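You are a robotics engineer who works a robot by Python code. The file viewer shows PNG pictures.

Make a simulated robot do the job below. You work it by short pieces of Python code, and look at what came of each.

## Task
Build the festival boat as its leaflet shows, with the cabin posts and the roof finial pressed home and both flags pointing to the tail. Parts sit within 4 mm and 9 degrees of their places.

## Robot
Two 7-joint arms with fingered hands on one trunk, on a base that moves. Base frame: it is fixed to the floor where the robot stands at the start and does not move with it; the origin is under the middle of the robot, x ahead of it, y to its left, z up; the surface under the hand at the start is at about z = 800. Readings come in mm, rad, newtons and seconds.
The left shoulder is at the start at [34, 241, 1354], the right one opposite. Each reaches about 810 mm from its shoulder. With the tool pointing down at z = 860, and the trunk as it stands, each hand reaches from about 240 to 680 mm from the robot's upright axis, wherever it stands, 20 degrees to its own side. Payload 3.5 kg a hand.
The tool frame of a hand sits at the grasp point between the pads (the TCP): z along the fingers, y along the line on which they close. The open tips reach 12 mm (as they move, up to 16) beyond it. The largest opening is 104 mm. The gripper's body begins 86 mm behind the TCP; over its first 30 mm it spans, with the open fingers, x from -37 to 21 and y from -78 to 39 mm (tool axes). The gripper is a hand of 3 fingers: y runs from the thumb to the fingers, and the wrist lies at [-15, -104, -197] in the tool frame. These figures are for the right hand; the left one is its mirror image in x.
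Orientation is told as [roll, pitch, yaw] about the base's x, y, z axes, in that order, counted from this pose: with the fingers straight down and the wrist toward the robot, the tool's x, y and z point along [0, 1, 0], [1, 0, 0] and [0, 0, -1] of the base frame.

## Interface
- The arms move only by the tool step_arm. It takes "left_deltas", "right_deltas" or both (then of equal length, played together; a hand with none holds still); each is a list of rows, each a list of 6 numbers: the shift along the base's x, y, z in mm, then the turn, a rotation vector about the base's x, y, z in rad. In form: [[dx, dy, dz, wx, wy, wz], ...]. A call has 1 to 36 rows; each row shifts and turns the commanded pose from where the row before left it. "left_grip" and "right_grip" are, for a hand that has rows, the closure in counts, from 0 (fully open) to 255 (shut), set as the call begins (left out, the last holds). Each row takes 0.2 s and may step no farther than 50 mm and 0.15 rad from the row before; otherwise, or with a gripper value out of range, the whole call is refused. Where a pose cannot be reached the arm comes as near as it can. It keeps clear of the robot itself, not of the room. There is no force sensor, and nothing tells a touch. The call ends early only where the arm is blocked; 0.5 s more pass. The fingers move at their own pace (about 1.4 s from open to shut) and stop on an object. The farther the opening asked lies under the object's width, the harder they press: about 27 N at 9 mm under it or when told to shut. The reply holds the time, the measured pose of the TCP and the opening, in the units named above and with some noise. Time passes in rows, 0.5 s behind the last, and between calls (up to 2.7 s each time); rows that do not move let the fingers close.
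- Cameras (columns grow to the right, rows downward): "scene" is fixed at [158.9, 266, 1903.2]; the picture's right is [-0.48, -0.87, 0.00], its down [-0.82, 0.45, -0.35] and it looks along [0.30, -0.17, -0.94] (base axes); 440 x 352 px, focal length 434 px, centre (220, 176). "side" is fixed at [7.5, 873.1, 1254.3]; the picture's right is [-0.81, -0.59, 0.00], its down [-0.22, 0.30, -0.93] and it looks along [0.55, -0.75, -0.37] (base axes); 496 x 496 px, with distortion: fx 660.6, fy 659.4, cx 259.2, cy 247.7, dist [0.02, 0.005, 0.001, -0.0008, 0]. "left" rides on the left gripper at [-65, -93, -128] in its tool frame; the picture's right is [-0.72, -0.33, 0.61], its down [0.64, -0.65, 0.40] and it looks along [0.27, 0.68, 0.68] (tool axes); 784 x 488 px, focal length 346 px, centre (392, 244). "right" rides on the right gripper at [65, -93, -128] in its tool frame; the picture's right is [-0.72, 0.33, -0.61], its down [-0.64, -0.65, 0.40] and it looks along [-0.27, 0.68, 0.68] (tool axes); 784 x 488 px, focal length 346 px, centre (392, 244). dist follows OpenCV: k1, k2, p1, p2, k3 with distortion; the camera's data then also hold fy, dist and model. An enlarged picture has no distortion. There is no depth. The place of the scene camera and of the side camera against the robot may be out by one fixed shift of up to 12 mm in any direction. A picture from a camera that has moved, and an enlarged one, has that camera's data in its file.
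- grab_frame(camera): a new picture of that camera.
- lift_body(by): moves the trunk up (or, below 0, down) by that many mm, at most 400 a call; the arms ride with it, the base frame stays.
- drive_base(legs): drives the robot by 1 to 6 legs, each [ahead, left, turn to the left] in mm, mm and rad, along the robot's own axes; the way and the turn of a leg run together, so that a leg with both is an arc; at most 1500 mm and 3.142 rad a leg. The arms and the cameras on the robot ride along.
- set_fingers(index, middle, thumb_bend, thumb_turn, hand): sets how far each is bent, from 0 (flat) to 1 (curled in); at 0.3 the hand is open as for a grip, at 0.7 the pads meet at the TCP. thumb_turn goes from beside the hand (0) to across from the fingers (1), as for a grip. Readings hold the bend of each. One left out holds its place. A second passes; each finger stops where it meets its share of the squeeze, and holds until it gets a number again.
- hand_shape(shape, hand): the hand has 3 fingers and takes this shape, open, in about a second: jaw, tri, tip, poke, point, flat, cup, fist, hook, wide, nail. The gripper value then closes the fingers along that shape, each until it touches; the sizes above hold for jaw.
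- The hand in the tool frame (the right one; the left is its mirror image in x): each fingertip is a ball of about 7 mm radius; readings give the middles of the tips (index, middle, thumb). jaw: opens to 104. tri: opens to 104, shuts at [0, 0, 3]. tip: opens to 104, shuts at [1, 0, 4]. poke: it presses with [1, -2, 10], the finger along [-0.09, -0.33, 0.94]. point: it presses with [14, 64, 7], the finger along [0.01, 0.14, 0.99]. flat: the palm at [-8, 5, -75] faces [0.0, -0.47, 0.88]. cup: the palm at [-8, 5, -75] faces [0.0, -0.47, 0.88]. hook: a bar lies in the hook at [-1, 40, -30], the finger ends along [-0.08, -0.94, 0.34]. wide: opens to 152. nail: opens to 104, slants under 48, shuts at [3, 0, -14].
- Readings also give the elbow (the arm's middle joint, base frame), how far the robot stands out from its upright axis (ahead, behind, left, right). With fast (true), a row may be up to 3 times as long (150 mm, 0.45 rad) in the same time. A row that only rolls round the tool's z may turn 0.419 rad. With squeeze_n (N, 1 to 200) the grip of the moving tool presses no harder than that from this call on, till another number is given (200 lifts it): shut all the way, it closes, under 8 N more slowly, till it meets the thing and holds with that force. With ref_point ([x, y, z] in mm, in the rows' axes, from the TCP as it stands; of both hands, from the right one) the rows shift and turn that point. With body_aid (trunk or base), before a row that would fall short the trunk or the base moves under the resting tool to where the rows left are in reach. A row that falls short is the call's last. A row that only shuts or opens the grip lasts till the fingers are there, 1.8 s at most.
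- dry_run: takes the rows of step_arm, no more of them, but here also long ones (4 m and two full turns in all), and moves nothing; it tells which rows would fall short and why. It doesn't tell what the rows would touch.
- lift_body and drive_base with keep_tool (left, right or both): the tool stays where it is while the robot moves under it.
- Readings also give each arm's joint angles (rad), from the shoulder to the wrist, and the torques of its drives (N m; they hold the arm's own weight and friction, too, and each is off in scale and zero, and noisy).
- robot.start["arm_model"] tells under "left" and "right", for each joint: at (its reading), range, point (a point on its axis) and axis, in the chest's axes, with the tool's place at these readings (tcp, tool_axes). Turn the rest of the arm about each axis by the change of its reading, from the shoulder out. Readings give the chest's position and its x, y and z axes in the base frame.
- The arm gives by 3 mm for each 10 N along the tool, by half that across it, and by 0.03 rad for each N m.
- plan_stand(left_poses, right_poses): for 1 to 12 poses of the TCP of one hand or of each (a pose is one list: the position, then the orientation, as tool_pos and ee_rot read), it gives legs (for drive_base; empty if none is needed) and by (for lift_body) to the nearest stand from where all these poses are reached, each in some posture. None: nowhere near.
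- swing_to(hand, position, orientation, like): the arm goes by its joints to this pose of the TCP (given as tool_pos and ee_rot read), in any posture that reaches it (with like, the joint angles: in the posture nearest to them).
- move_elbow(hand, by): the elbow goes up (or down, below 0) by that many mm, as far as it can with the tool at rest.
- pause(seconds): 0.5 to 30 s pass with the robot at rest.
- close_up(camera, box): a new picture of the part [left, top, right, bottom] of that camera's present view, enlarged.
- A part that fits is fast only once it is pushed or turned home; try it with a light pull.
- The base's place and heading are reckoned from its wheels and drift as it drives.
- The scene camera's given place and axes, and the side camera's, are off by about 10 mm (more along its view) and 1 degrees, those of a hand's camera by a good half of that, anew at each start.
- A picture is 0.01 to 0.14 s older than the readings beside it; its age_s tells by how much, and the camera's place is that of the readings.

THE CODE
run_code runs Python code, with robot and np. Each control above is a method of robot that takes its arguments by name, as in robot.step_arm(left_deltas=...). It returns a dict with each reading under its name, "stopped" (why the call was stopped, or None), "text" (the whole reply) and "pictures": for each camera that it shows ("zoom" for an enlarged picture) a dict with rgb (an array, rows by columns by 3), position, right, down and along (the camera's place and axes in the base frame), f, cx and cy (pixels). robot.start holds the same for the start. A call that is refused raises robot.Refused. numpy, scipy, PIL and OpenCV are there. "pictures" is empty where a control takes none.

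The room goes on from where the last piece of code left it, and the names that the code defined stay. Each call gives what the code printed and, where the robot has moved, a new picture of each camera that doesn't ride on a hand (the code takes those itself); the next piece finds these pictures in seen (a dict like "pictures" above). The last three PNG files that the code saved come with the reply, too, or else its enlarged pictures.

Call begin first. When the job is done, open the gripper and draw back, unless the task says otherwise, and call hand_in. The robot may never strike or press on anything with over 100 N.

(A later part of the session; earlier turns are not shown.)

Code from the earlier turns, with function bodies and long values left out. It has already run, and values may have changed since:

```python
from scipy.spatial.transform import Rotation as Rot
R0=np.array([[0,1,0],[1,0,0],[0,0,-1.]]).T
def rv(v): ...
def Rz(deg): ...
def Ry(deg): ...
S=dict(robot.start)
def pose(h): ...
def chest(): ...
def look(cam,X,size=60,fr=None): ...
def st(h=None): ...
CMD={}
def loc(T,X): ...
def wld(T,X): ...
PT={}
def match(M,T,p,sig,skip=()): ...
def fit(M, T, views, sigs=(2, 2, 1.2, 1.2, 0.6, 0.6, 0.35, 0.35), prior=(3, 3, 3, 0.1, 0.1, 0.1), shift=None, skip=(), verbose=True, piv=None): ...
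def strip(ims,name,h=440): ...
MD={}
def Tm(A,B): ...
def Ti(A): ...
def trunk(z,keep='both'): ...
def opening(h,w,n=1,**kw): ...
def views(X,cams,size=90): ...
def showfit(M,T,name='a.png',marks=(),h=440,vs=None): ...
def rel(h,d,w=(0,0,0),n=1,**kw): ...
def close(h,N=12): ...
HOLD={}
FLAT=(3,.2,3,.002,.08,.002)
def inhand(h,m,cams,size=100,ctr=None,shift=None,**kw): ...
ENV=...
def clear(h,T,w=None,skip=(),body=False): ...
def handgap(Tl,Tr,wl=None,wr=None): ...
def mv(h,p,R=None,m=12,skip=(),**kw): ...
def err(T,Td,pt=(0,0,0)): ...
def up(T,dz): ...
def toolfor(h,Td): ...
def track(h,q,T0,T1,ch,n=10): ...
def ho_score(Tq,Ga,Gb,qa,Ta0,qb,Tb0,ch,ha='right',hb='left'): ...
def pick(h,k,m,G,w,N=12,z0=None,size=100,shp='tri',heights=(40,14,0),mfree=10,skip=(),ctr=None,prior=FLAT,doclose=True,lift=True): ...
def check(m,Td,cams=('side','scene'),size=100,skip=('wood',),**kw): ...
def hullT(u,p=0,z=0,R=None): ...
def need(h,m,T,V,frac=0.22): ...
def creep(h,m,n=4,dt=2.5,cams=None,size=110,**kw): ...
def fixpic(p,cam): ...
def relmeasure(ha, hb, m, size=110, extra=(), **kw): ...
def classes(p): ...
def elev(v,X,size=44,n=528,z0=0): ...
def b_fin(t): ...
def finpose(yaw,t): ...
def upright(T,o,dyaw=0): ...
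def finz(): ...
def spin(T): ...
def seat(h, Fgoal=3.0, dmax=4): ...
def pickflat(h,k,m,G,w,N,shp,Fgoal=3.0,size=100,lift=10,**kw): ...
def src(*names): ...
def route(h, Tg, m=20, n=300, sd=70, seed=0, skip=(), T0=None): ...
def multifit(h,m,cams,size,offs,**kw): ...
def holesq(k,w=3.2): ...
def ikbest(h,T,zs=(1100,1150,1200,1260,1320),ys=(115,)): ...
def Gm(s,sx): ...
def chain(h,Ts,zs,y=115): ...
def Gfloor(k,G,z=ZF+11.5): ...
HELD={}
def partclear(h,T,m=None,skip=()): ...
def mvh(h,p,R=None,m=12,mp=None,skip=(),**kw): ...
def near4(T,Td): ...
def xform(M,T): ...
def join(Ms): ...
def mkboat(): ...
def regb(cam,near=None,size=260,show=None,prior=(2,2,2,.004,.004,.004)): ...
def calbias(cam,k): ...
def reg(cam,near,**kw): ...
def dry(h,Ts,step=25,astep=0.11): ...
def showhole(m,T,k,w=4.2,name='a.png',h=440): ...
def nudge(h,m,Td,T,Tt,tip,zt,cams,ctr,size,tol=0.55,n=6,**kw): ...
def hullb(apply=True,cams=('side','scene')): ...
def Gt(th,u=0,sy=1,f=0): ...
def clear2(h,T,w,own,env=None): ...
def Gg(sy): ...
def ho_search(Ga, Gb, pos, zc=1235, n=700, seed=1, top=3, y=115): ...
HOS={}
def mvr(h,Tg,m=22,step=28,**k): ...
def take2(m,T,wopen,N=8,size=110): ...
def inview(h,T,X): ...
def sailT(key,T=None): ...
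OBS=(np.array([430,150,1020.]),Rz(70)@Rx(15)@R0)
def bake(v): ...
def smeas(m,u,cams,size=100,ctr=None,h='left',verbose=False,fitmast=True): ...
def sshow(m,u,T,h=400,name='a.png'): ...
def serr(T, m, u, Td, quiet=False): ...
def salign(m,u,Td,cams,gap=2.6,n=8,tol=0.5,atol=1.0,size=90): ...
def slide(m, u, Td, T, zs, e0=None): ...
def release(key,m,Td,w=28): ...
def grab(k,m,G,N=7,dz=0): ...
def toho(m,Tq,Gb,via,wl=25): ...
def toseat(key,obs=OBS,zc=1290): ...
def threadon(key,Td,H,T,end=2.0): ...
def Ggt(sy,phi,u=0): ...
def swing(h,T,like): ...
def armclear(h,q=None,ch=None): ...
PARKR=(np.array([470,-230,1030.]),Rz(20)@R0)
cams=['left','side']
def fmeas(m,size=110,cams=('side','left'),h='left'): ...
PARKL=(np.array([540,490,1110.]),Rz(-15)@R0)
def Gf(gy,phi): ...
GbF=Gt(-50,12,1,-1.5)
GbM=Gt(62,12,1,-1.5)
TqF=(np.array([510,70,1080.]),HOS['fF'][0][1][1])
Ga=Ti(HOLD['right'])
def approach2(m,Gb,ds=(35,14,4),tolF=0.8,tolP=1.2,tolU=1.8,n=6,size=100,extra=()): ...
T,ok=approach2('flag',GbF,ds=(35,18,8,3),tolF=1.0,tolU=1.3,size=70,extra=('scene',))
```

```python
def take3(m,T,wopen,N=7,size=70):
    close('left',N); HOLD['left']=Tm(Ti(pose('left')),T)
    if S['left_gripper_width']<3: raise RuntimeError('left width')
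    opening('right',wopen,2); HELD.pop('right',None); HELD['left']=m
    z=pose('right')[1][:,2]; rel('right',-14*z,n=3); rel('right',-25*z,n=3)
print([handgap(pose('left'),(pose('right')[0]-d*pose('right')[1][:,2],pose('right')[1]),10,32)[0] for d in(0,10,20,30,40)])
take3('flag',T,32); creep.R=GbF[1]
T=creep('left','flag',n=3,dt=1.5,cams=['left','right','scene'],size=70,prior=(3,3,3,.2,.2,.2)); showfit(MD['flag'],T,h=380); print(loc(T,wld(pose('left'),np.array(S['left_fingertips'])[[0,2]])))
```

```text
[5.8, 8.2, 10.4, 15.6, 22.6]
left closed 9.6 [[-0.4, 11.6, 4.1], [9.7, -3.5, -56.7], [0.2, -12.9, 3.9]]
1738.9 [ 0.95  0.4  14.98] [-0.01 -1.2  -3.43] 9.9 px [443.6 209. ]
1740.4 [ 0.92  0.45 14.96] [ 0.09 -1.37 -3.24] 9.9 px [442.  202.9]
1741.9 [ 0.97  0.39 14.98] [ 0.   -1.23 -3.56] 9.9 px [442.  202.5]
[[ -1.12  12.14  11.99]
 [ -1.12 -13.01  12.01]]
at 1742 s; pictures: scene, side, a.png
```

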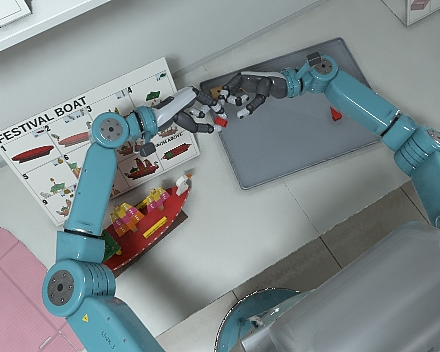

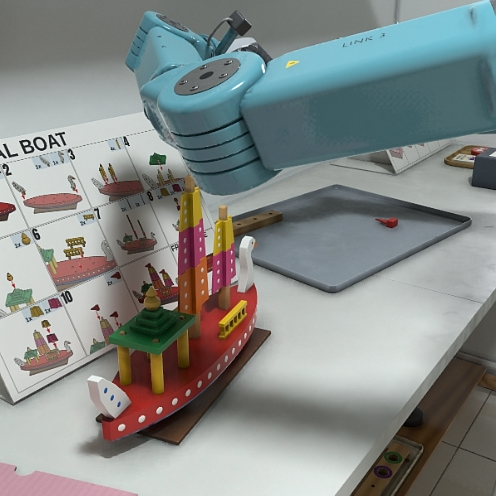

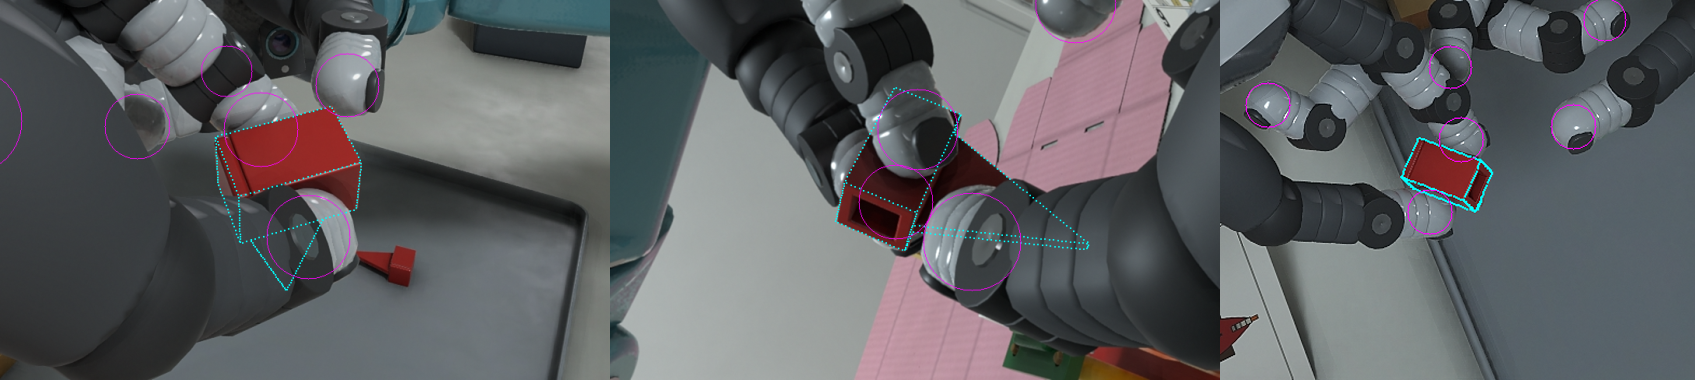

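```python
mvh('right',CMD['right'][0]+[0,-90,0],step=28); mvr('right',PARKR,m=25); trunk(1320); print(armclear('left'))
Td=hullT(88,0,125); H=17.5; Tl=toolfor('left',up(Td,H+75)); print(Tl,clear2('left',toolfor('left',Td),24,'mastS2'))
def preview(h,Tl,n=6):
    q=np.array(S[h+'_joint angles']); T0=pose(h); w=Rot.from_matrix(Tl[1]@T0[1].T).as_rotvec(); Tp=T0
    for t in np.linspace(0,1,n+1)[1:]:
        Tx=(T0[0]+t*(Tl[0]-T0[0]),rv(w*t)@T0[1]); m_,q,e=track(h,q,Tp,Tx,chest(),3); Tp=Tx; print(m_,q.round(2),armclear(h,q),clear(h,Tx)[:2],partclear(h,Tx))
preview('left',Tl); print(dry('left',[Tl,toolfor('left',Td)])); st()
```

```text
(69, 'mastL1')
(array([ 496.63,  258.85, 1082.28]), array([[-0.11,  0.99, -0.13],
       [ 0.65,  0.17,  0.74],
       [ 0.75,  0.  , -0.66]])) (9.9, 'y2')
0.74 [ 1.15  0.45 -1.06  1.36  1.75 -0.95 -0.03] (111, 'mastL1') (134.2, 'mastL1') (159.8, 'part-swan')
0.89 [ 1.27  0.54 -1.2   1.61  1.33 -1.02  0.46] (155, 'mastL1') (145.0, 'mastS2') (128.3, 'part-y2')
0.74 [ 1.41  0.52 -1.35  1.75  1.06 -1.26  0.8 ] (185, 'mastL1') (122.6, 'mastS2') (97.7, 'part-mastS2')
0.5 [ 1.57  0.42 -1.57  1.77  0.95 -1.51  1.04] (205, 'mastL1') (103.2, 'mastS2') (78.7, 'part-mastS2')
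0.32 [ 1.74  0.25 -1.85  1.69  1.   -1.69  1.24] (218, 'mastL1') (86.7, 'mastS2') (69.9, 'part-y1')
0.18 [ 1.8   0.04 -2.11  1.53  1.11 -1.83  1.35] (214, 'mastL1') (70.0, 'y1') (49.2, 'part-mastL1')
(18, 'every row is in reach')
left [520.69, 77.82, 1107.57] [-0.899, -0.347, -0.9077] w 9.0 q [1.171, 0.276, -1.112, 0.92, 2.313, -1.07, -0.581] elb [316.2, 411.37, 1196.67]
right [470.37, -228.99, 1028.97] [0.005, -0.001, 0.3463] w 30.5 q [0.874, 1.283, -0.995, 1.92, 1.152, -0.869, 0.311] elb [129.12, -410.28, 1258.07]
chest [22.4, 115.3, 1317.3] [0.9985, -0.0055, -0.0553] base [3.7, 114.8, -0.005]
at 1749 s; pictures: scene, side
```

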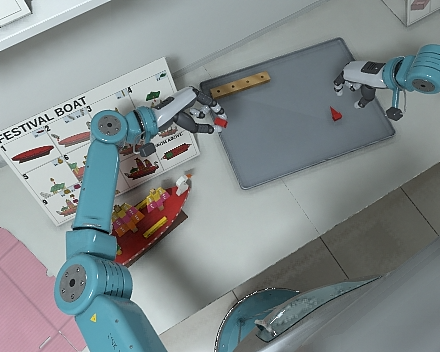

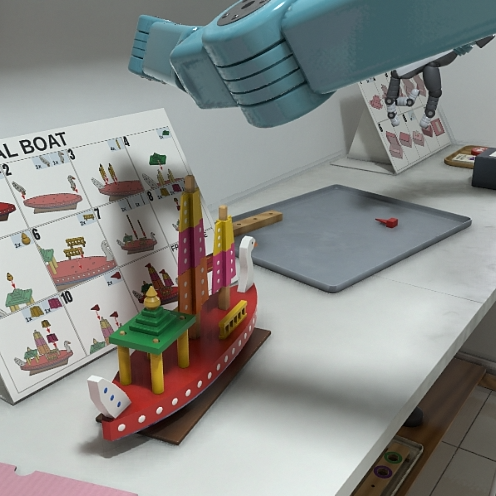

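```python
mvh('left',Tl[0],Tl[1],step=22,astep=0.09); print(armclear('left'))
T=inhand('left','flag',['left','side'],70,prior=(3,3,3,.2,.2,.2)); need('left','flag',T,fit.views)
Tl=toolfor('left',up(Td,H+16)); mvh('left',Tl[0],Tl[1],step=10,m=8)
T,Tt=smeas('flag',88,cams,70,ctr=hullT(80,0,155)[0]); serr(T,'flag',88,Td); sshow('flag',88,T,h=440,name='b.png'); print(S['left_joint angles'],Ti(HOLD['left']))
```

```text
(214, 'mastL1')
fit: d [-0.5  -0.51 -0.09] [ 0.28 -0.82 -3.76] shift [ 0.    0.   -0.18 -0.51] [(68, 0.05), (218, 0.08)] sd [0.6  0.44 0.25 0.8  0.34 0.63]
   opening vs mast top [ 2.78  0.64 16.42] deg [ 0.01  0.17 -0.44] [65, 65] [68, 177]
[1.628, -0.024, -2.138, 1.34, 1.044, -1.813, 1.367] (array([ 0.65,  0.04, 14.45]), array([[-0.65, -0.01, -0.76],
       [-0.  ,  1.  , -0.01],
       [ 0.76, -0.01, -0.65]]))
at 1756 s; pictures: scene, side, b.png
```

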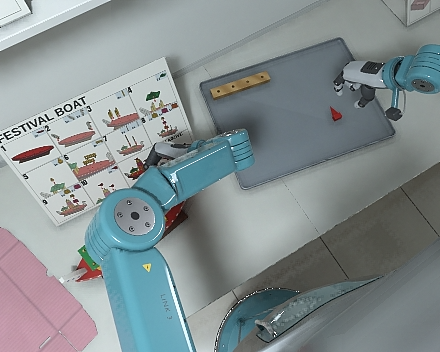

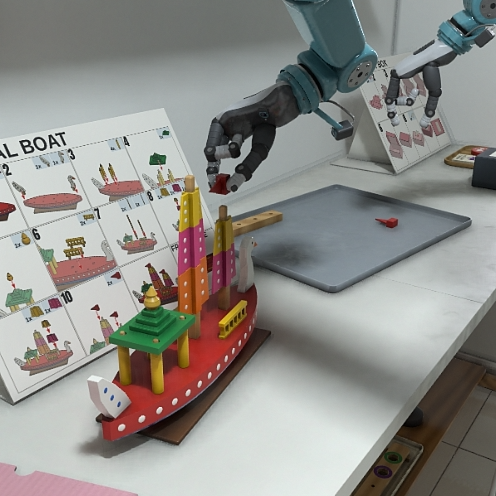

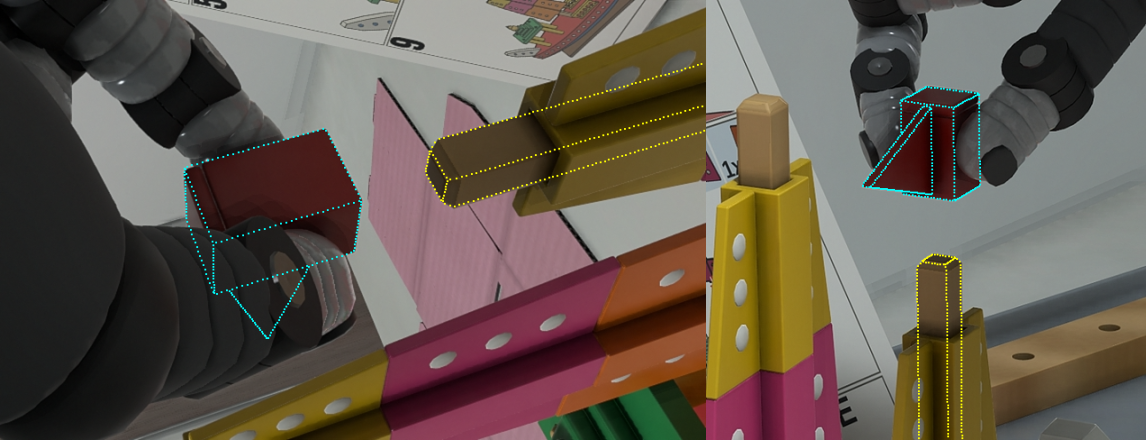

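```python
T,Tt,ok=salign('flag',88,Td,cams,size=70,atol=1.6); print(ok); sshow('flag',88,T,h=440,name='b.png')
```

```text
opening vs mast top [ 2.77  0.63 16.42] deg [-0.1   0.2  -0.36] [63, 65] [67, 172]
   opening vs mast top [-0.1   1.22  4.48] deg [ 0.05  0.3  -0.37] [64, 65] [67, 176]
   opening vs mast top [0.43 0.57 3.63] deg [0.34 0.32 0.18] [58, 59] [69, 180]
   opening vs mast top [ 0.08 -0.14  2.96] deg [0.2  0.49 0.18] [54, 58] [67, 176]
True
at 1758 s; pictures: scene, side, b.png
```

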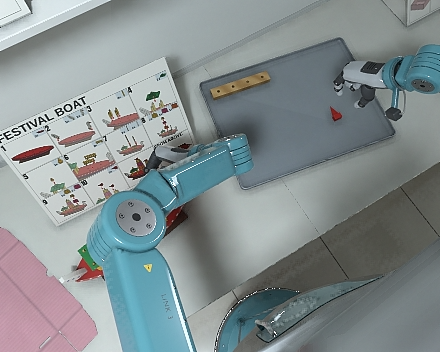

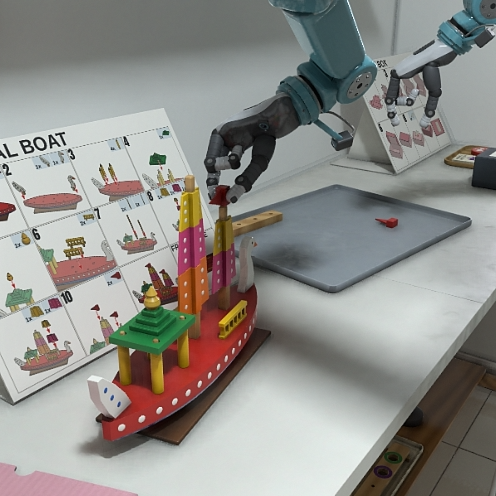

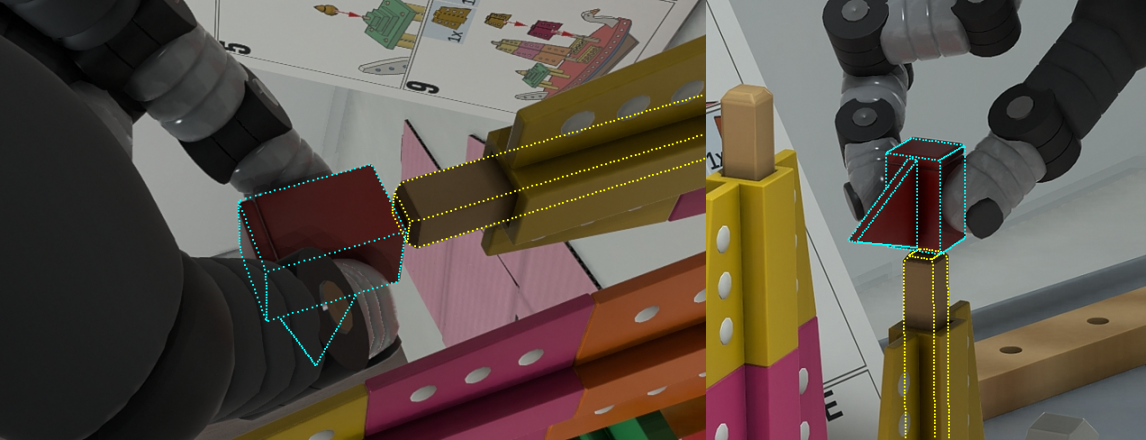

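```python
fmeas.__defaults__=(70,('side','left'),'left')
e,a,tip=serr(T,'flag',88,Td); T=fmeas('flag'); err(T,Td)
T,ok=slide('flag',88,Td,T,[H-4,7,1.5],e0=e); print(ok); showfit(MD['flag'],T,h=440)
```

```text
opening vs mast top [ 0.08 -0.14  2.96] deg [0.2  0.49 0.18] [54, 58] [67, 176]
   part err (bow,port,up) [-0.42 -0.03 20.46] deg [0.36 0.24 0.41]
   part err (bow,port,up) [-0.8   0.   13.58] deg [0.28 0.15 0.35]
   part err (bow,port,up) [-0.06 -0.66  6.25] deg [0.37 0.12 0.41]
   part err (bow,port,up) [ 0.85 -0.04  2.03] deg [0.34 0.31 0.32]
True
at 1762 s; pictures: scene, side, a.png
```

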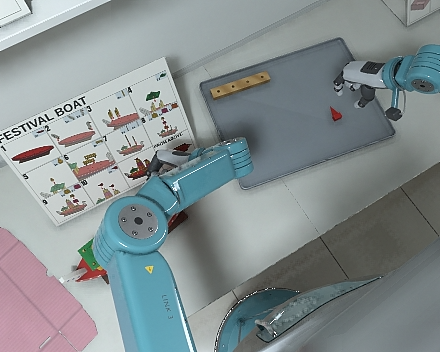

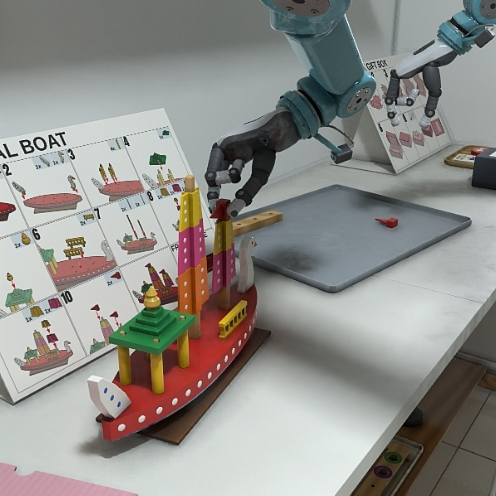

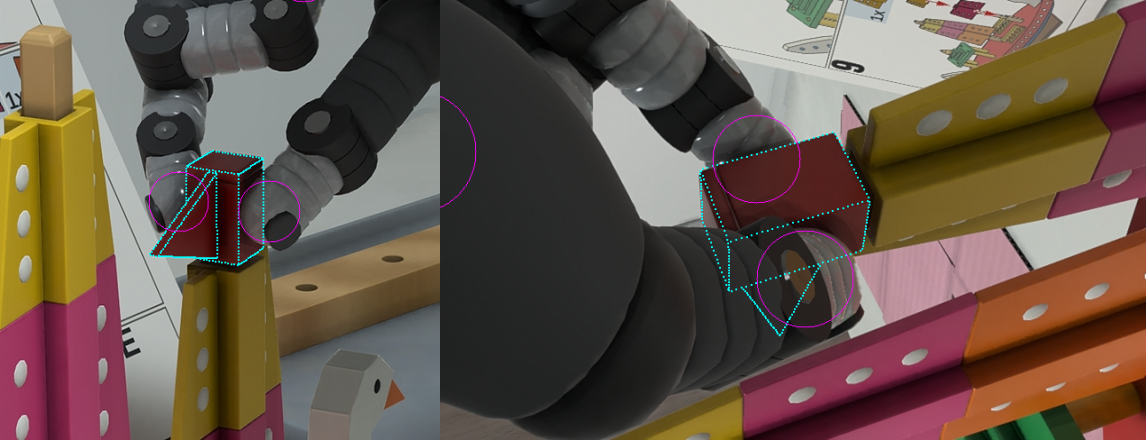

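```python
release('f2','flag',Td,w=26)
mvr('left',(np.array([440,230,1160.]),R0),m=22); mv('left',[450,420,1180],Rz(-10)@R0); mvr('left',PARKL,m=25)
hullb(); T=check('flag',Td,('side','scene'),size=70,skip=()); showfit(MD['flag'],T,h=400,name='b.png')
trunk(1235); opening('right',30)
G=Ggt(1,-30,u=11.4); G=(G[0]+[0,-0.4,0],G[1]); Tp=Tm(PT['flagB'],G); print(Tp,clear('right',Tp,30,skip=('flagB',)))
mv('right',[490,-260,940],Rz(60)@R0,step=28)
pick('right','flagB','flag',G,30,size=80,shp='tip',heights=(30,12,0),doclose=False,mfree=4)
T=Tm(pose('right'),HOLD['right']); tp=loc(T,wld(pose('right'),np.array(S['right_fingertips'])[[0,2]])); print(tp); strip(pick.ims[-2:],'a.png',440); st()
```

```text
part err (bow,port,up) [-0.  0.  0.] deg [ 0. -0.  0.]
[1461, 1544]
   part err (bow,port,up) [0.18 0.02 0.18] deg [-0.3   0.35 -0.61]
(array([ 511.2 , -290.57,  814.73]), array([[-0.87,  0.02,  0.5 ],
       [ 0.02,  1.  , -0.01],
       [-0.5 , -0.  , -0.87]])) (0.7, 'table', (0, 22, 4))
 at 30 part seen off by [-1.48  1.11 -0.05] 0.3 deg; edges 161 / 196 tool [-0.81  0.29 29.54]
 at 12 part seen off by [1.22 0.54 0.01] 0.1 deg; edges 116 / 194 tool [ 0.59 -1.21 13.04]
right err [2.76 1.17 1.14] [ 0.02 -0.14  0.02] deg
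 at 0 part seen off by [ 1.08 -0.16 -0.01] 0.4 deg; edges 81 / 193 tool [ 1.99 -0.51  1.24]
[[-1.53  1.79 30.29]
 [-1.94  2.32 -9.71]]
left [539.48, 488.93, 1109.87] [0.002, -0.002, -0.2627] w 27.7 q [1.819, 1.241, -1.51, 1.707, 1.497, -1.126, 0.236] elb [185.44, 629.43, 1253.17]
right [513.19, -291.08, 815.97] [-0.526, 0.0, 1.5493] w 26.4 q [0.63, 1.016, -0.773, 1.189, 2.019, -0.902, -2.136] elb [165.51, -370.87, 1093.57]
chest [40.5, 115.2, 1236.1] [0.9945, -0.0055, -0.1043] base [3.7, 114.8, -0.005]
at 1787 s; pictures: scene, side, b.png, a.png
```

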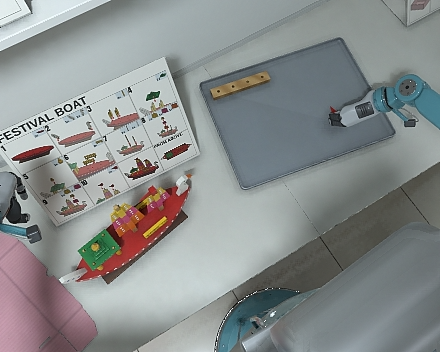

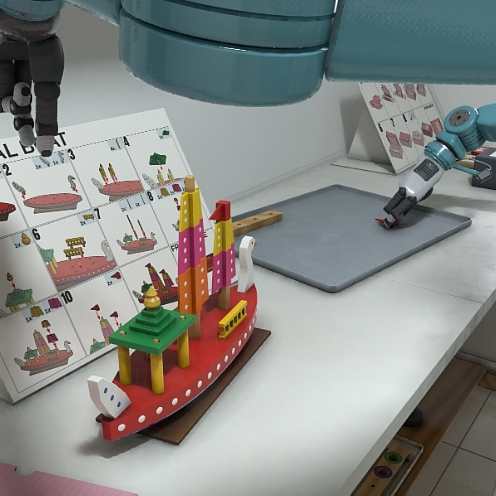

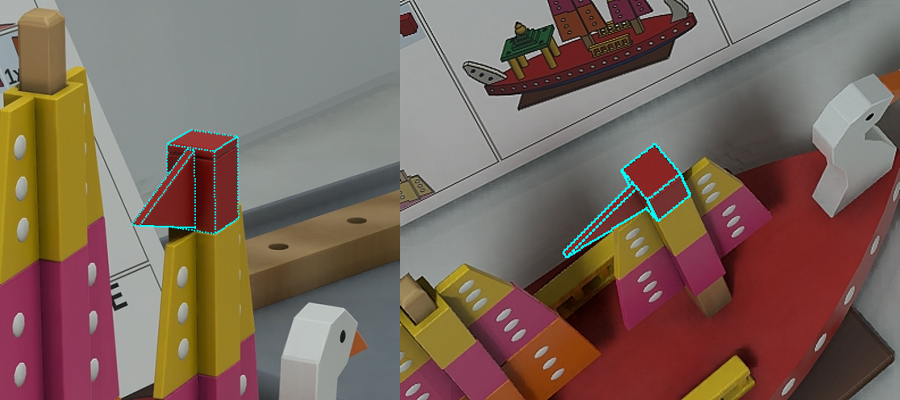

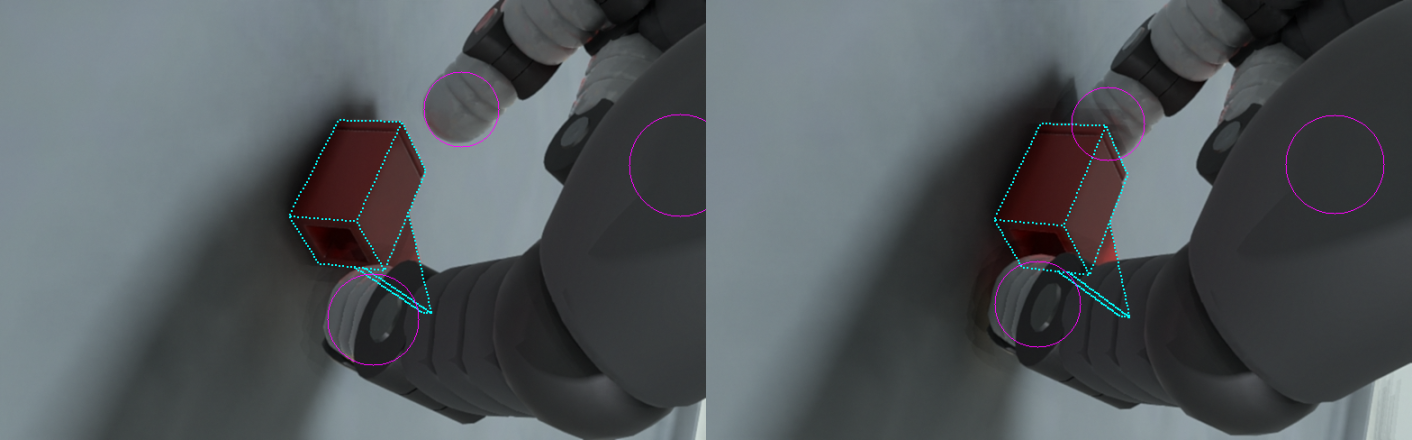

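```python
for i in range(3):
    d=np.array([0,1.1,11.0])-tp.mean(0)
    if abs(d[0])<0.9 and abs(d[1])<0.9: break
    rel('right',T[1]@d*0.85); v=look('right',wld(PT['flagB'],[0,0,11]),70); T=fit(MD['flag'],T,[v],prior=FLAT,verbose=False)
    tp=loc(T,wld(pose('right'),np.array(S['right_fingertips'])[[0,2]])); print(tp.round(1).tolist())
HOLD['right']=Tm(Ti(pose('right')),T)
close('right',6); rel('right',[0,0,14],n=5); ENV.pop('flagB',None); HELD['right']='flag'; creep.R=G[1]
T=creep('right','flag',n=3,dt=2.5,cams=['right','side','scene'],size=70,prior=(3,3,3,.2,.2,.2)); showfit(MD['flag'],T,h=380); print(loc(T,wld(pose('right'),np.array(S['right_fingertips'])[[0,2]])))
```

```text
[[-0.7, 2.2, 31.5], [-1.9, 2.4, -9.9]]
[[1.8, 2.7, 31.1], [1.1, 3.9, -11.6]]
[[2.0, 2.6, 31.7], [0.7, 4.7, -10.4]]
right closed 23.3 [[0.7, 17.8, 3.4], [-9.0, -3.7, -56.8], [-1.5, -16.2, 2.2]]
1790.8 [ 2.15  4.22 11.47] [-5.2   1.12 -0.97] 21.7 px [380.1 271.7]
1793.3 [ 1.94  4.11 11.65] [-5.74  0.69 -1.1 ] 22.0 px [375.6 273.9]
1795.8 [ 2.03  3.96 11.6 ] [-5.54  0.76 -1.11] 22.0 px [376.7 272. ]
[[ 0.93  1.79 28.1 ]
 [ 0.89  0.76 -6.36]]
at 1796 s; pictures: scene, side, a.png
```

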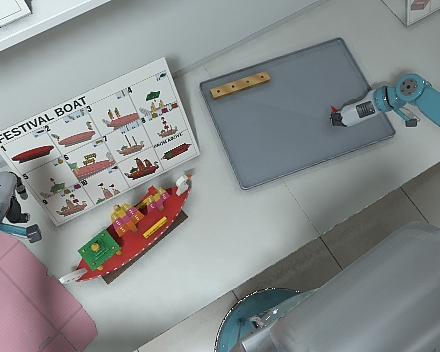

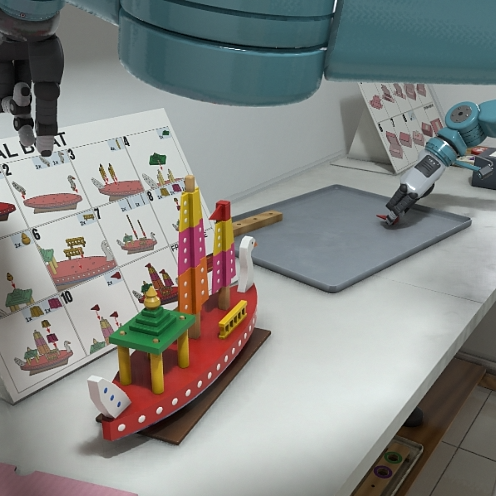

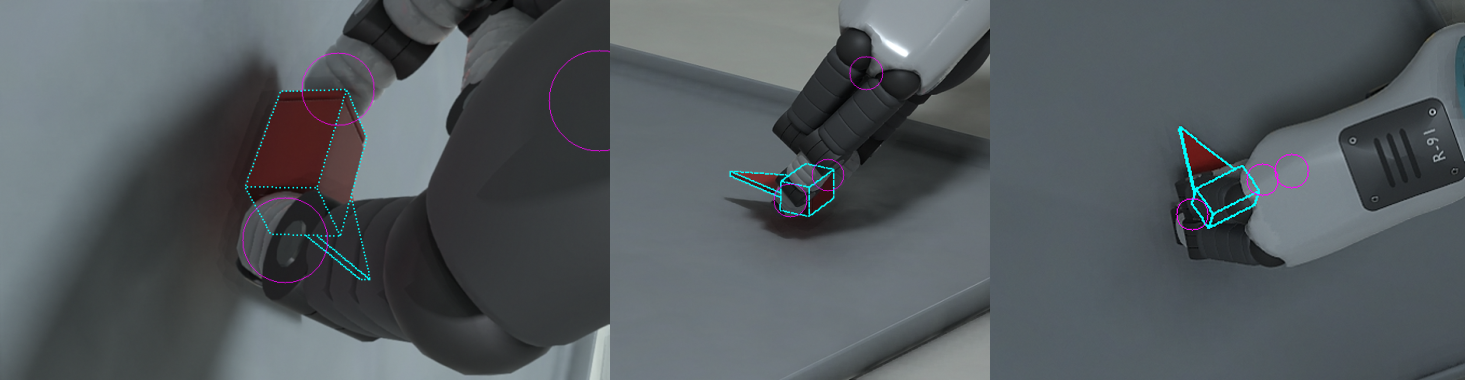

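```python
rel('right',[0,0,30],n=3); mvh('right',[500,-220,960],step=25)
TqM=(np.array([500,70,1112.]),HOS['fM'][0][1][1]); Ga=Ti(HOLD['right']); print(ho_score(TqM,Ga,GbM,np.array(S['right_joint angles']),pose('right'),np.array(S['left_joint angles']),pose('left'),chest())[:3])
mv('left',[470,450,1190],step=28); mv('left',[480,290,1190],Rz(-30)@R0,step=28)
toho('flag',TqM,GbM,[],wl=22); print(armclear('left'))
T=relmeasure('right','left','flag',70,extra=('scene',)); showfit(MD['flag'],T,h=380); print(Tm(Ti(T),pose('left'))[0]-GbM[0]); st()
```

```text
right err [-3.33 -0.68 -1.33] [-0.08  0.38 -0.09] deg
(0.42, (0.42, array([ 0.85,  0.15, -0.21,  1.12,  2.23, -1.58, -1.52]), array([ 280.2 , -166.99, 1033.16])), (0.68, array([ 1.11,  0.28, -0.74,  1.2 ,  2.09, -1.19, -0.27]), array([ 321.7 ,  417.3 , 1095.14])))
left err [-0.31 -2.79 -2.33] [0. 0. 0.] deg
fit: d [-0.12 -0.71 -0.01] [-0.14 -1.86  1.18] shift  [(78, 0.06)] sd [1.37 0.81 1.26 1.48 1.74 1.33]
[ 2.38  4.52 11.41]
gaps 8.0 4.5
(58, 'mastL1')
fit: d [-0.01  0.68  1.18] [-0.91  1.15 -0.79] shift [ 0.   -0.   -0.84  0.64 -0.14 -0.89] [(153, 0.11), (84, 0.07), (128, 0.11)] sd [0.53 0.33 0.57 0.42 0.77 0.31]
[-53.36  -1.88  27.38]
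left [532.88, 120.73, 1151.87] [-1.078, -0.427, -0.9037] w 22.1 q [1.335, 0.38, -1.009, 1.009, 2.471, -1.215, -0.415] elb [339.49, 444.57, 1146.97]
right [496.79, 70.22, 1124.17] [-0.724, -1.227, 2.4073] w 19.7 q [0.899, 0.311, -0.49, 1.155, 2.494, -1.44, -1.634] elb [282.96, -206.94, 1043.57]
chest [41.1, 114.5, 1232.4] [0.9942, -0.0054, -0.1074] base [3.7, 114.8, -0.005]
at 1811 s; pictures: scene, side, a.png
```

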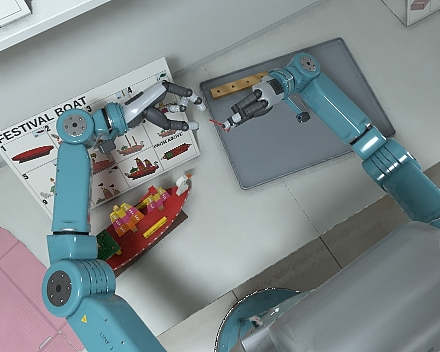

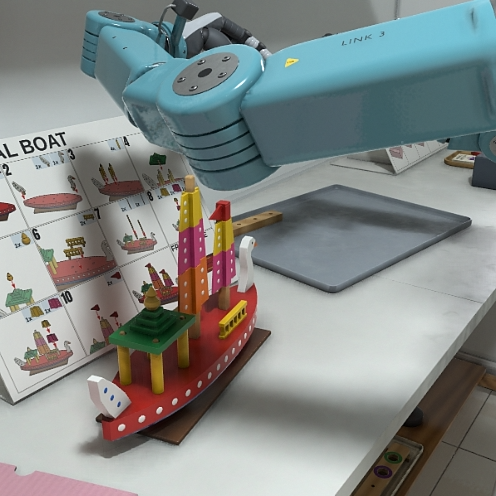

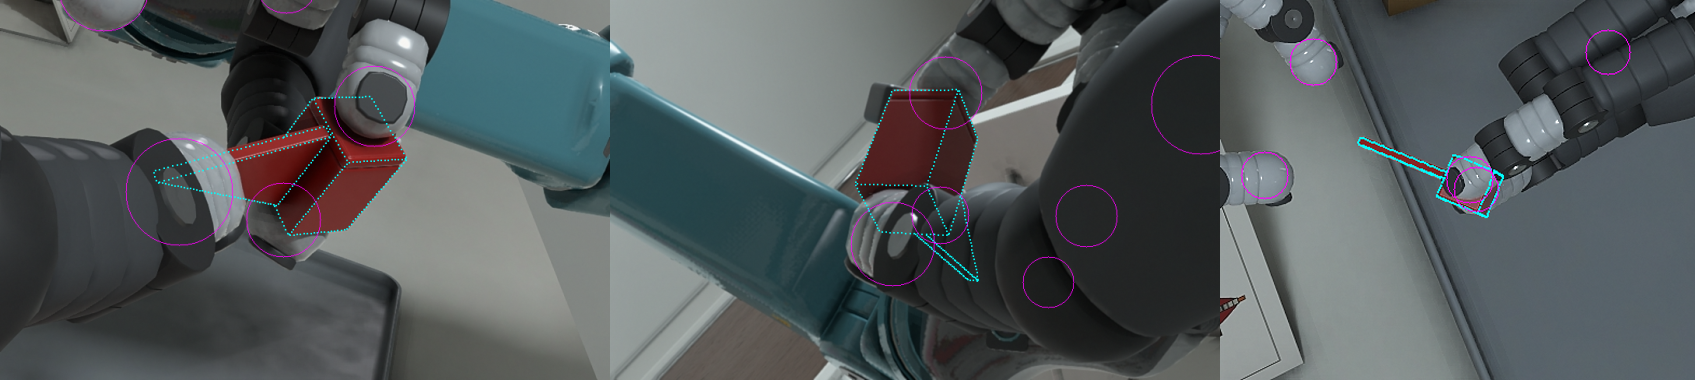

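```python
trunk(1275); mv('left',CMD['left'][0]+[0,0,20],step=10); mvh('right',CMD['right'][0]+[0,0,20],step=10); print(armclear('left'),S['left_joint angles'])
T,ok=approach2('flag',GbM,ds=(35,18,8,3),tolF=1.0,tolU=1.3,size=70,extra=('scene',)); print(ok); showfit(MD['flag'],T,h=380); print(handgap(pose('left'),pose('right')))
```

```text
(80, 'mastL1') [1.279, 0.325, -0.965, 0.895, 2.424, -1.274, -0.471]
 taker off by [-53.95  -1.24  25.91] [157, 81, 128] 80
 taker off by [-31.02   1.03  16.83] [118, 82, 118] 75
 taker off by [-14.61   0.35   5.58] [148, 72, 129] 67
 taker off by [-8.3  -0.41  5.99] [125, 69, 106] 64
 taker off by [-1.32 -0.51  1.28] [130, 68, 108] 61
 taker off by [0.11 0.17 1.12] [122, 70, 99] 60
True
(6.9, [0.0, 18.0, 4.0], [-12.0, 9.0, -33.0])
at 1818 s; pictures: scene, side, a.png
```

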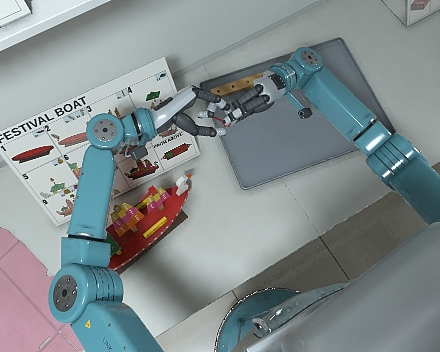

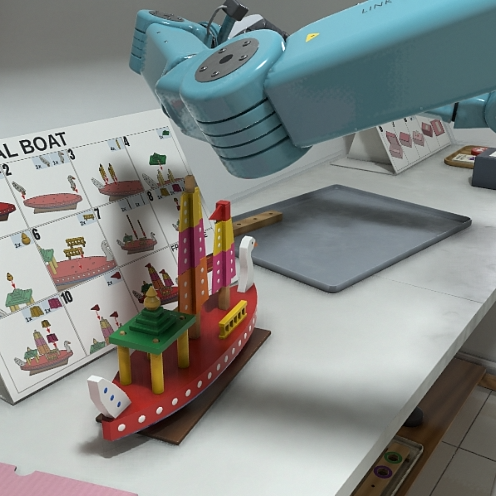

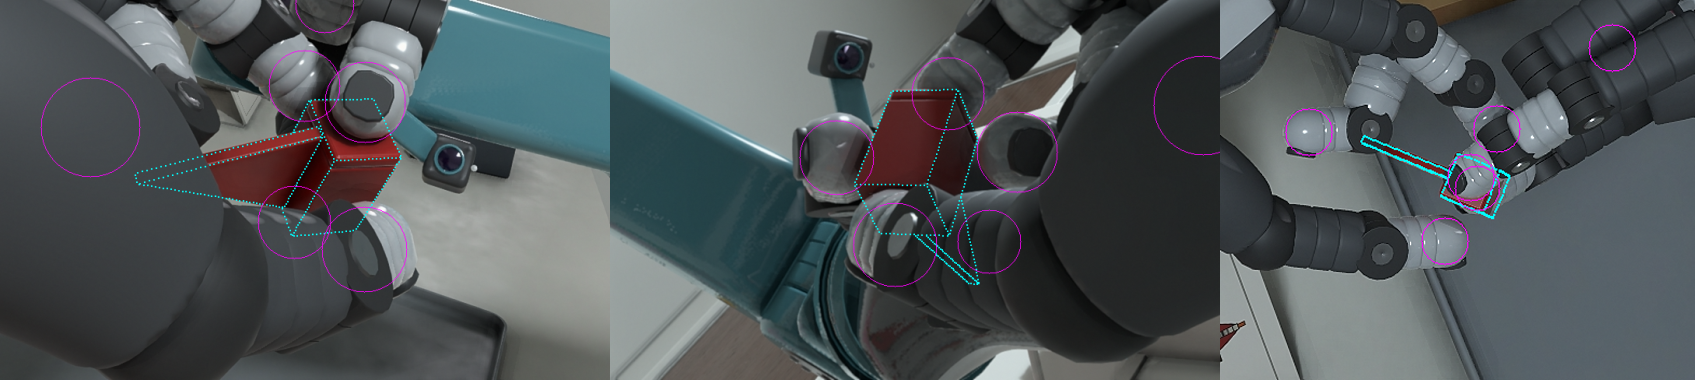

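```python
GbM=Gt(52,12,1,-1.5); Tb=Tm(T,GbM); print(handgap(Tb,pose('right')),handgap(Tb,pose('right'),10))
p,R=pose('left'); rel('left',Tb[0]-p,Rot.from_matrix(Tb[1]@R.T).as_rotvec(),n=5)
T,ok=approach2('flag',GbM,ds=(),tolF=1.1,tolU=1.5,size=70,extra=('scene',)); print(ok)
if ok:
    print([handgap(pose('left'),(pose('right')[0]-d*pose('right')[1][:,2],pose('right')[1]),10,32)[0] for d in(0,10,20,30,40)])
    take3('flag',T,33); creep.R=GbM[1]
    T=creep('left','flag',n=2,dt=1.5,cams=['left','right','scene'],size=70,prior=(3,3,3,.2,.2,.2)); print(loc(T,wld(pose('left'),np.array(S['left_fingertips'])[[0,2]])))
showfit(MD['flag'],T,h=380)
```

```text
(7.2, [0.0, 18.0, 4.0], [-12.0, 9.0, -33.0]) (4.7, [0.0, 12.0, 4.0], [0.0, 17.0, 4.0])
 taker off by [-1.13 -0.26 -0.52] [129, 71, 104] 80
 taker off by [-0.26  0.73 -0.52] [121, 68, 101] 81
True
[10.0, 8.1, 10.2, 15.4, 22.5]
left closed 11.7 [[-0.9, 11.7, 3.8], [7.5, -3.5, -57.0], [0.0, -13.0, 3.1]]
1826.1 [-3.7   0.6  13.76] [ 1.49 -4.62  0.38] 11.7 px [393.1 269.3]
1827.6 [-3.41  0.76 13.92] [ 2.02 -6.55 -0.12] 11.7 px [396.7 270.6]
[[  0.3   12.49  13.11]
 [ -0.77 -12.18  11.84]]
at 1828 s; pictures: scene, side, a.png
```

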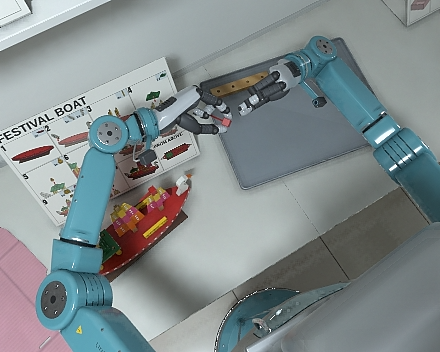

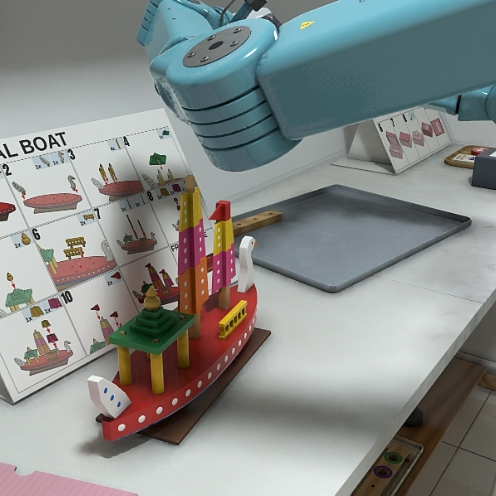

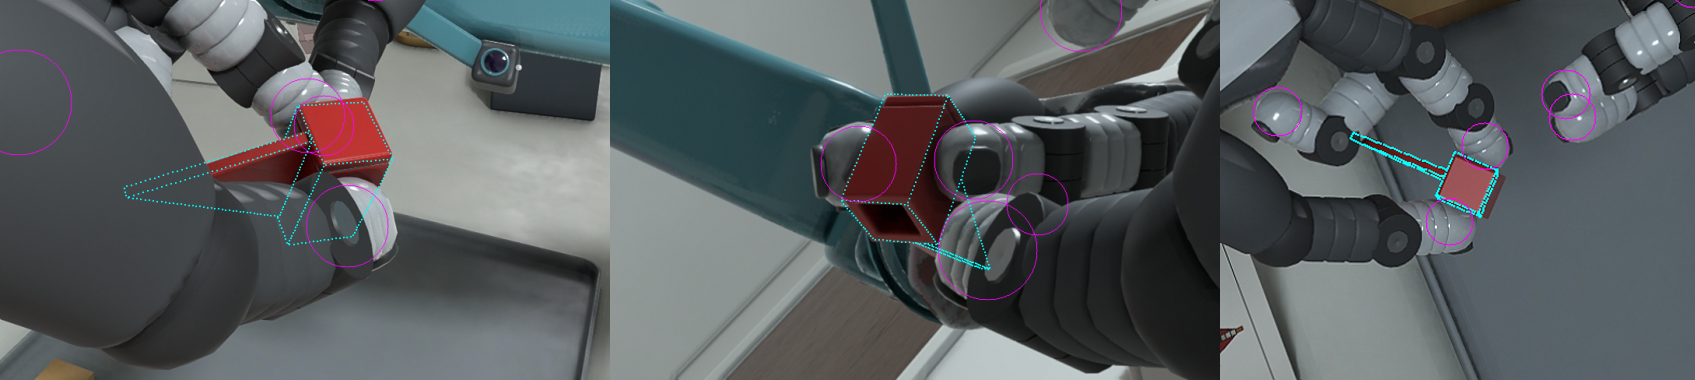

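```python
rel('right',-30*pose('right')[1][:,2],n=3)
def refit(h,m,cams,size,rots,**kw):
    T0=Tm(pose(h),HOLD[h]); V=[v for v in views(wld(T0,MD[m]['A'].mean(0)),cams,size) if v is not None]; out=[]; c=np.array([0,0,12.])
    for a in rots:
        R=T0[1]@Ry(a); T=fit(MD[m],(wld(T0,c)-R@c,R),V,shift=[0 if v['cam']==h else 0.8 for v in V],verbose=False,**kw)
        n=[len(match(MD[m],T,v,0.35)[0]) for v in fit.views]; out.append((sum(n),n,T,fit.views)); print(a,n,np.degrees(Rot.from_matrix(Ti(Tm(Ti(pose(h)),T))[1]@creep.R.T).as_rotvec()))
    b=max(out,key=lambda a:a[0]); HOLD[h]=Tm(Ti(pose(h)),b[2]); fit.views=b[3]; return b[2]
T=refit('left','flag',['left','right','scene'],70,[-10,0,10,20],prior=(3,3,3,.2,.2,.2))
T=creep('left','flag',n=3,dt=2,cams=['left','right','scene'],size=70,prior=(3,3,3,.2,.2,.2)); showfit(MD['flag'],T,h=380); print(T[1][:,2])
```

```text
-10 [97, 154, 161] [ 0.41 -2.38  0.45]
0 [97, 170, 161] [ 0.46 -2.47  0.42]
10 [96, 169, 162] [ 0.49 -2.53  0.41]
20 [97, 170, 162] [ 0.52 -2.58  0.39]
1828.6 [-3.67  0.65 13.3 ] [ 0.44 -2.42  0.46] 11.7 px [403.  265.1]
1830.6 [-3.82 -0.51 12.98] [-0.09 -2.65  0.73] 11.2 px [403.  256.9]
1832.6 [-3.87 -0.25 13.27] [-0.05 -2.7   1.25] 10.6 px [403.4 267.8]
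[-0.3   0.29  0.91]
at 1833 s; pictures: scene, side, a.png
```

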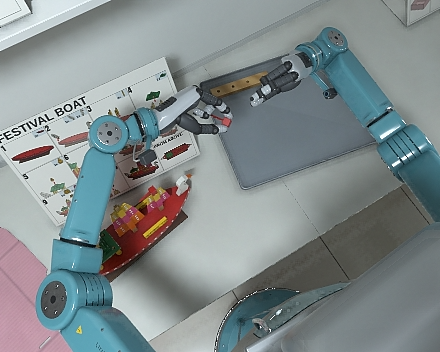

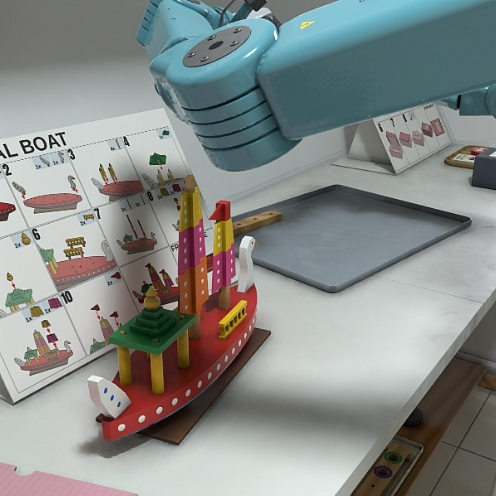

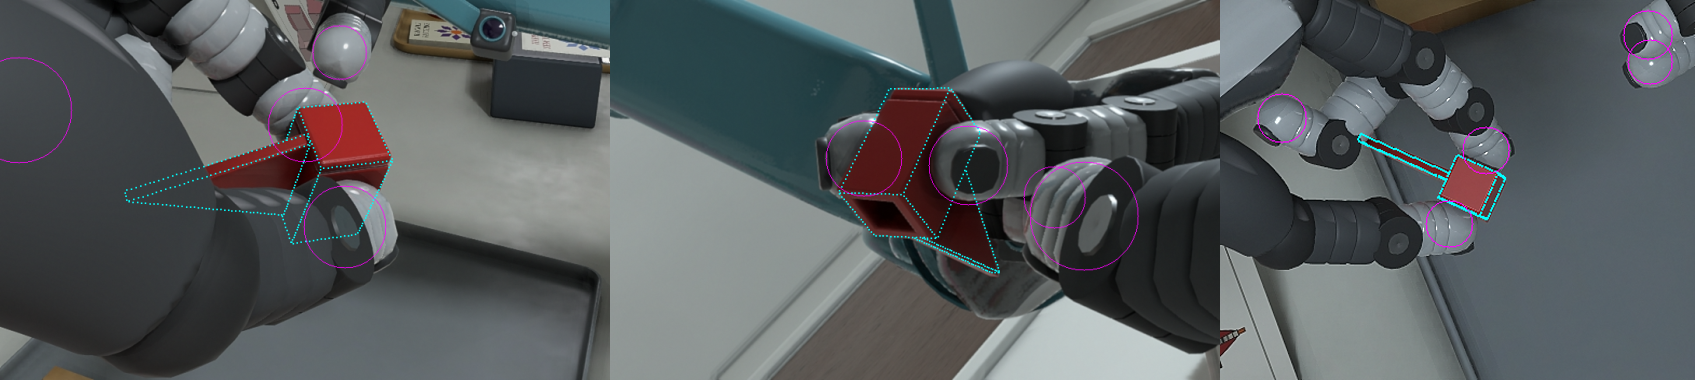

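```python
mvh('right',CMD['right'][0]+[0,-70,-10],step=28); trunk(1300)
Td=hullT(5,0,185); H=17.3; Tl=toolfor('left',up(Td,H+70)); print(Tl[0],Tl[1][:,2],clear2('left',toolfor('left',Td),24,'mastL1'))
preview('left',Tl); print(dry('left',[Tl,toolfor('left',Td)]))
mvh('left',Tl[0],Tl[1],step=22,astep=0.09,m=25); print(armclear('left'))
mvr('right',(np.array([450,20,1040.]),OBS[1]),m=25); mvr('right',OBS,m=25)
T=inhand('left','flag',['left','right','side','scene'],70,prior=(3,3,3,.2,.2,.2)); need('left','flag',T,fit.views)
Tl=toolfor('left',up(Td,H+16)); mvh('left',Tl[0],Tl[1],step=10,m=8)
cams=['right','side','scene']
T,Tt=smeas('flag',5,cams,70,ctr=hullT(0,0,213)[0]); serr(T,'flag',5,Td); sshow('flag',5,T,h=400,name='b.png'); st()
```

```text
[ 475.96  344.23 1135.37] [ 0.2  -0.79 -0.58] (9.0, 'y1')
0.73 [ 0.95  0.5  -0.76  1.49  1.94 -0.96 -0.11] (81, 'mastL1') (97.9, 'mastL1') (162.3, 'part-hand')
0.81 [ 0.8   0.63 -0.62  1.7   1.76 -0.89  0.16] (97, 'mastL1') (102.2, 'mastL1') (153.5, 'part-f2')
0.65 [ 0.67  0.77 -0.53  1.87  1.61 -0.82  0.42] (120, 'mastL1') (111.9, 'mastL1') (128.5, 'part-mastL1')
0.51 [ 0.56  0.91 -0.45  2.    1.46 -0.75  0.71] (149, 'mastL1') (101.1, 'mastL1') (96.7, 'part-mastL1')
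0.41 [ 0.43  1.06 -0.35  2.11  1.29 -0.7   1.01] (180, 'mastL1') (84.4, 'mastL1') (79.6, 'part-mastL1')
0.33 [ 0.27  1.18 -0.22  2.19  1.13 -0.71  1.31] (209, 'mastL1') (74.1, 'mastL1') (70.3, 'part-mastL1')
(11, 'every row is in reach')
(210, 'mastL1')
fit: d [ 0.26 -0.81 -0.25] [-1.7  -1.08 -0.82] shift [-0.    0.    0.12 -0.32  0.06 -0.16] [(103, 0.08), (201, 0.11), (158, 0.12)] sd [0.37 0.48 0.6  0.67 0.35 0.39]
   opening vs mast top [ 4.19  0.39 16.48] deg [-0.39 -0.75 -0.42] [64, 48, 103] [36, 130, 149]
left [474.01, 344.31, 1083.07] [-0.939, -0.028, 0.2683] w 11.8 q [1.075, 1.405, -1.386, 2.157, 0.517, -0.318, 1.991] elb [117.13, 646.71, 1259.47]
right [428.87, 148.6, 1021.17] [0.259, 0.003, 1.2183] w 32.3 q [1.098, 0.333, -1.126, 1.592, 1.372, -1.189, -0.08] elb [300.06, -202.84, 1158.87]
chest [25.2, 115.6, 1299.7] [0.9979, -0.0055, -0.0651] base [3.7, 114.8, -0.005]
at 1846 s; pictures: scene, side, b.png
```

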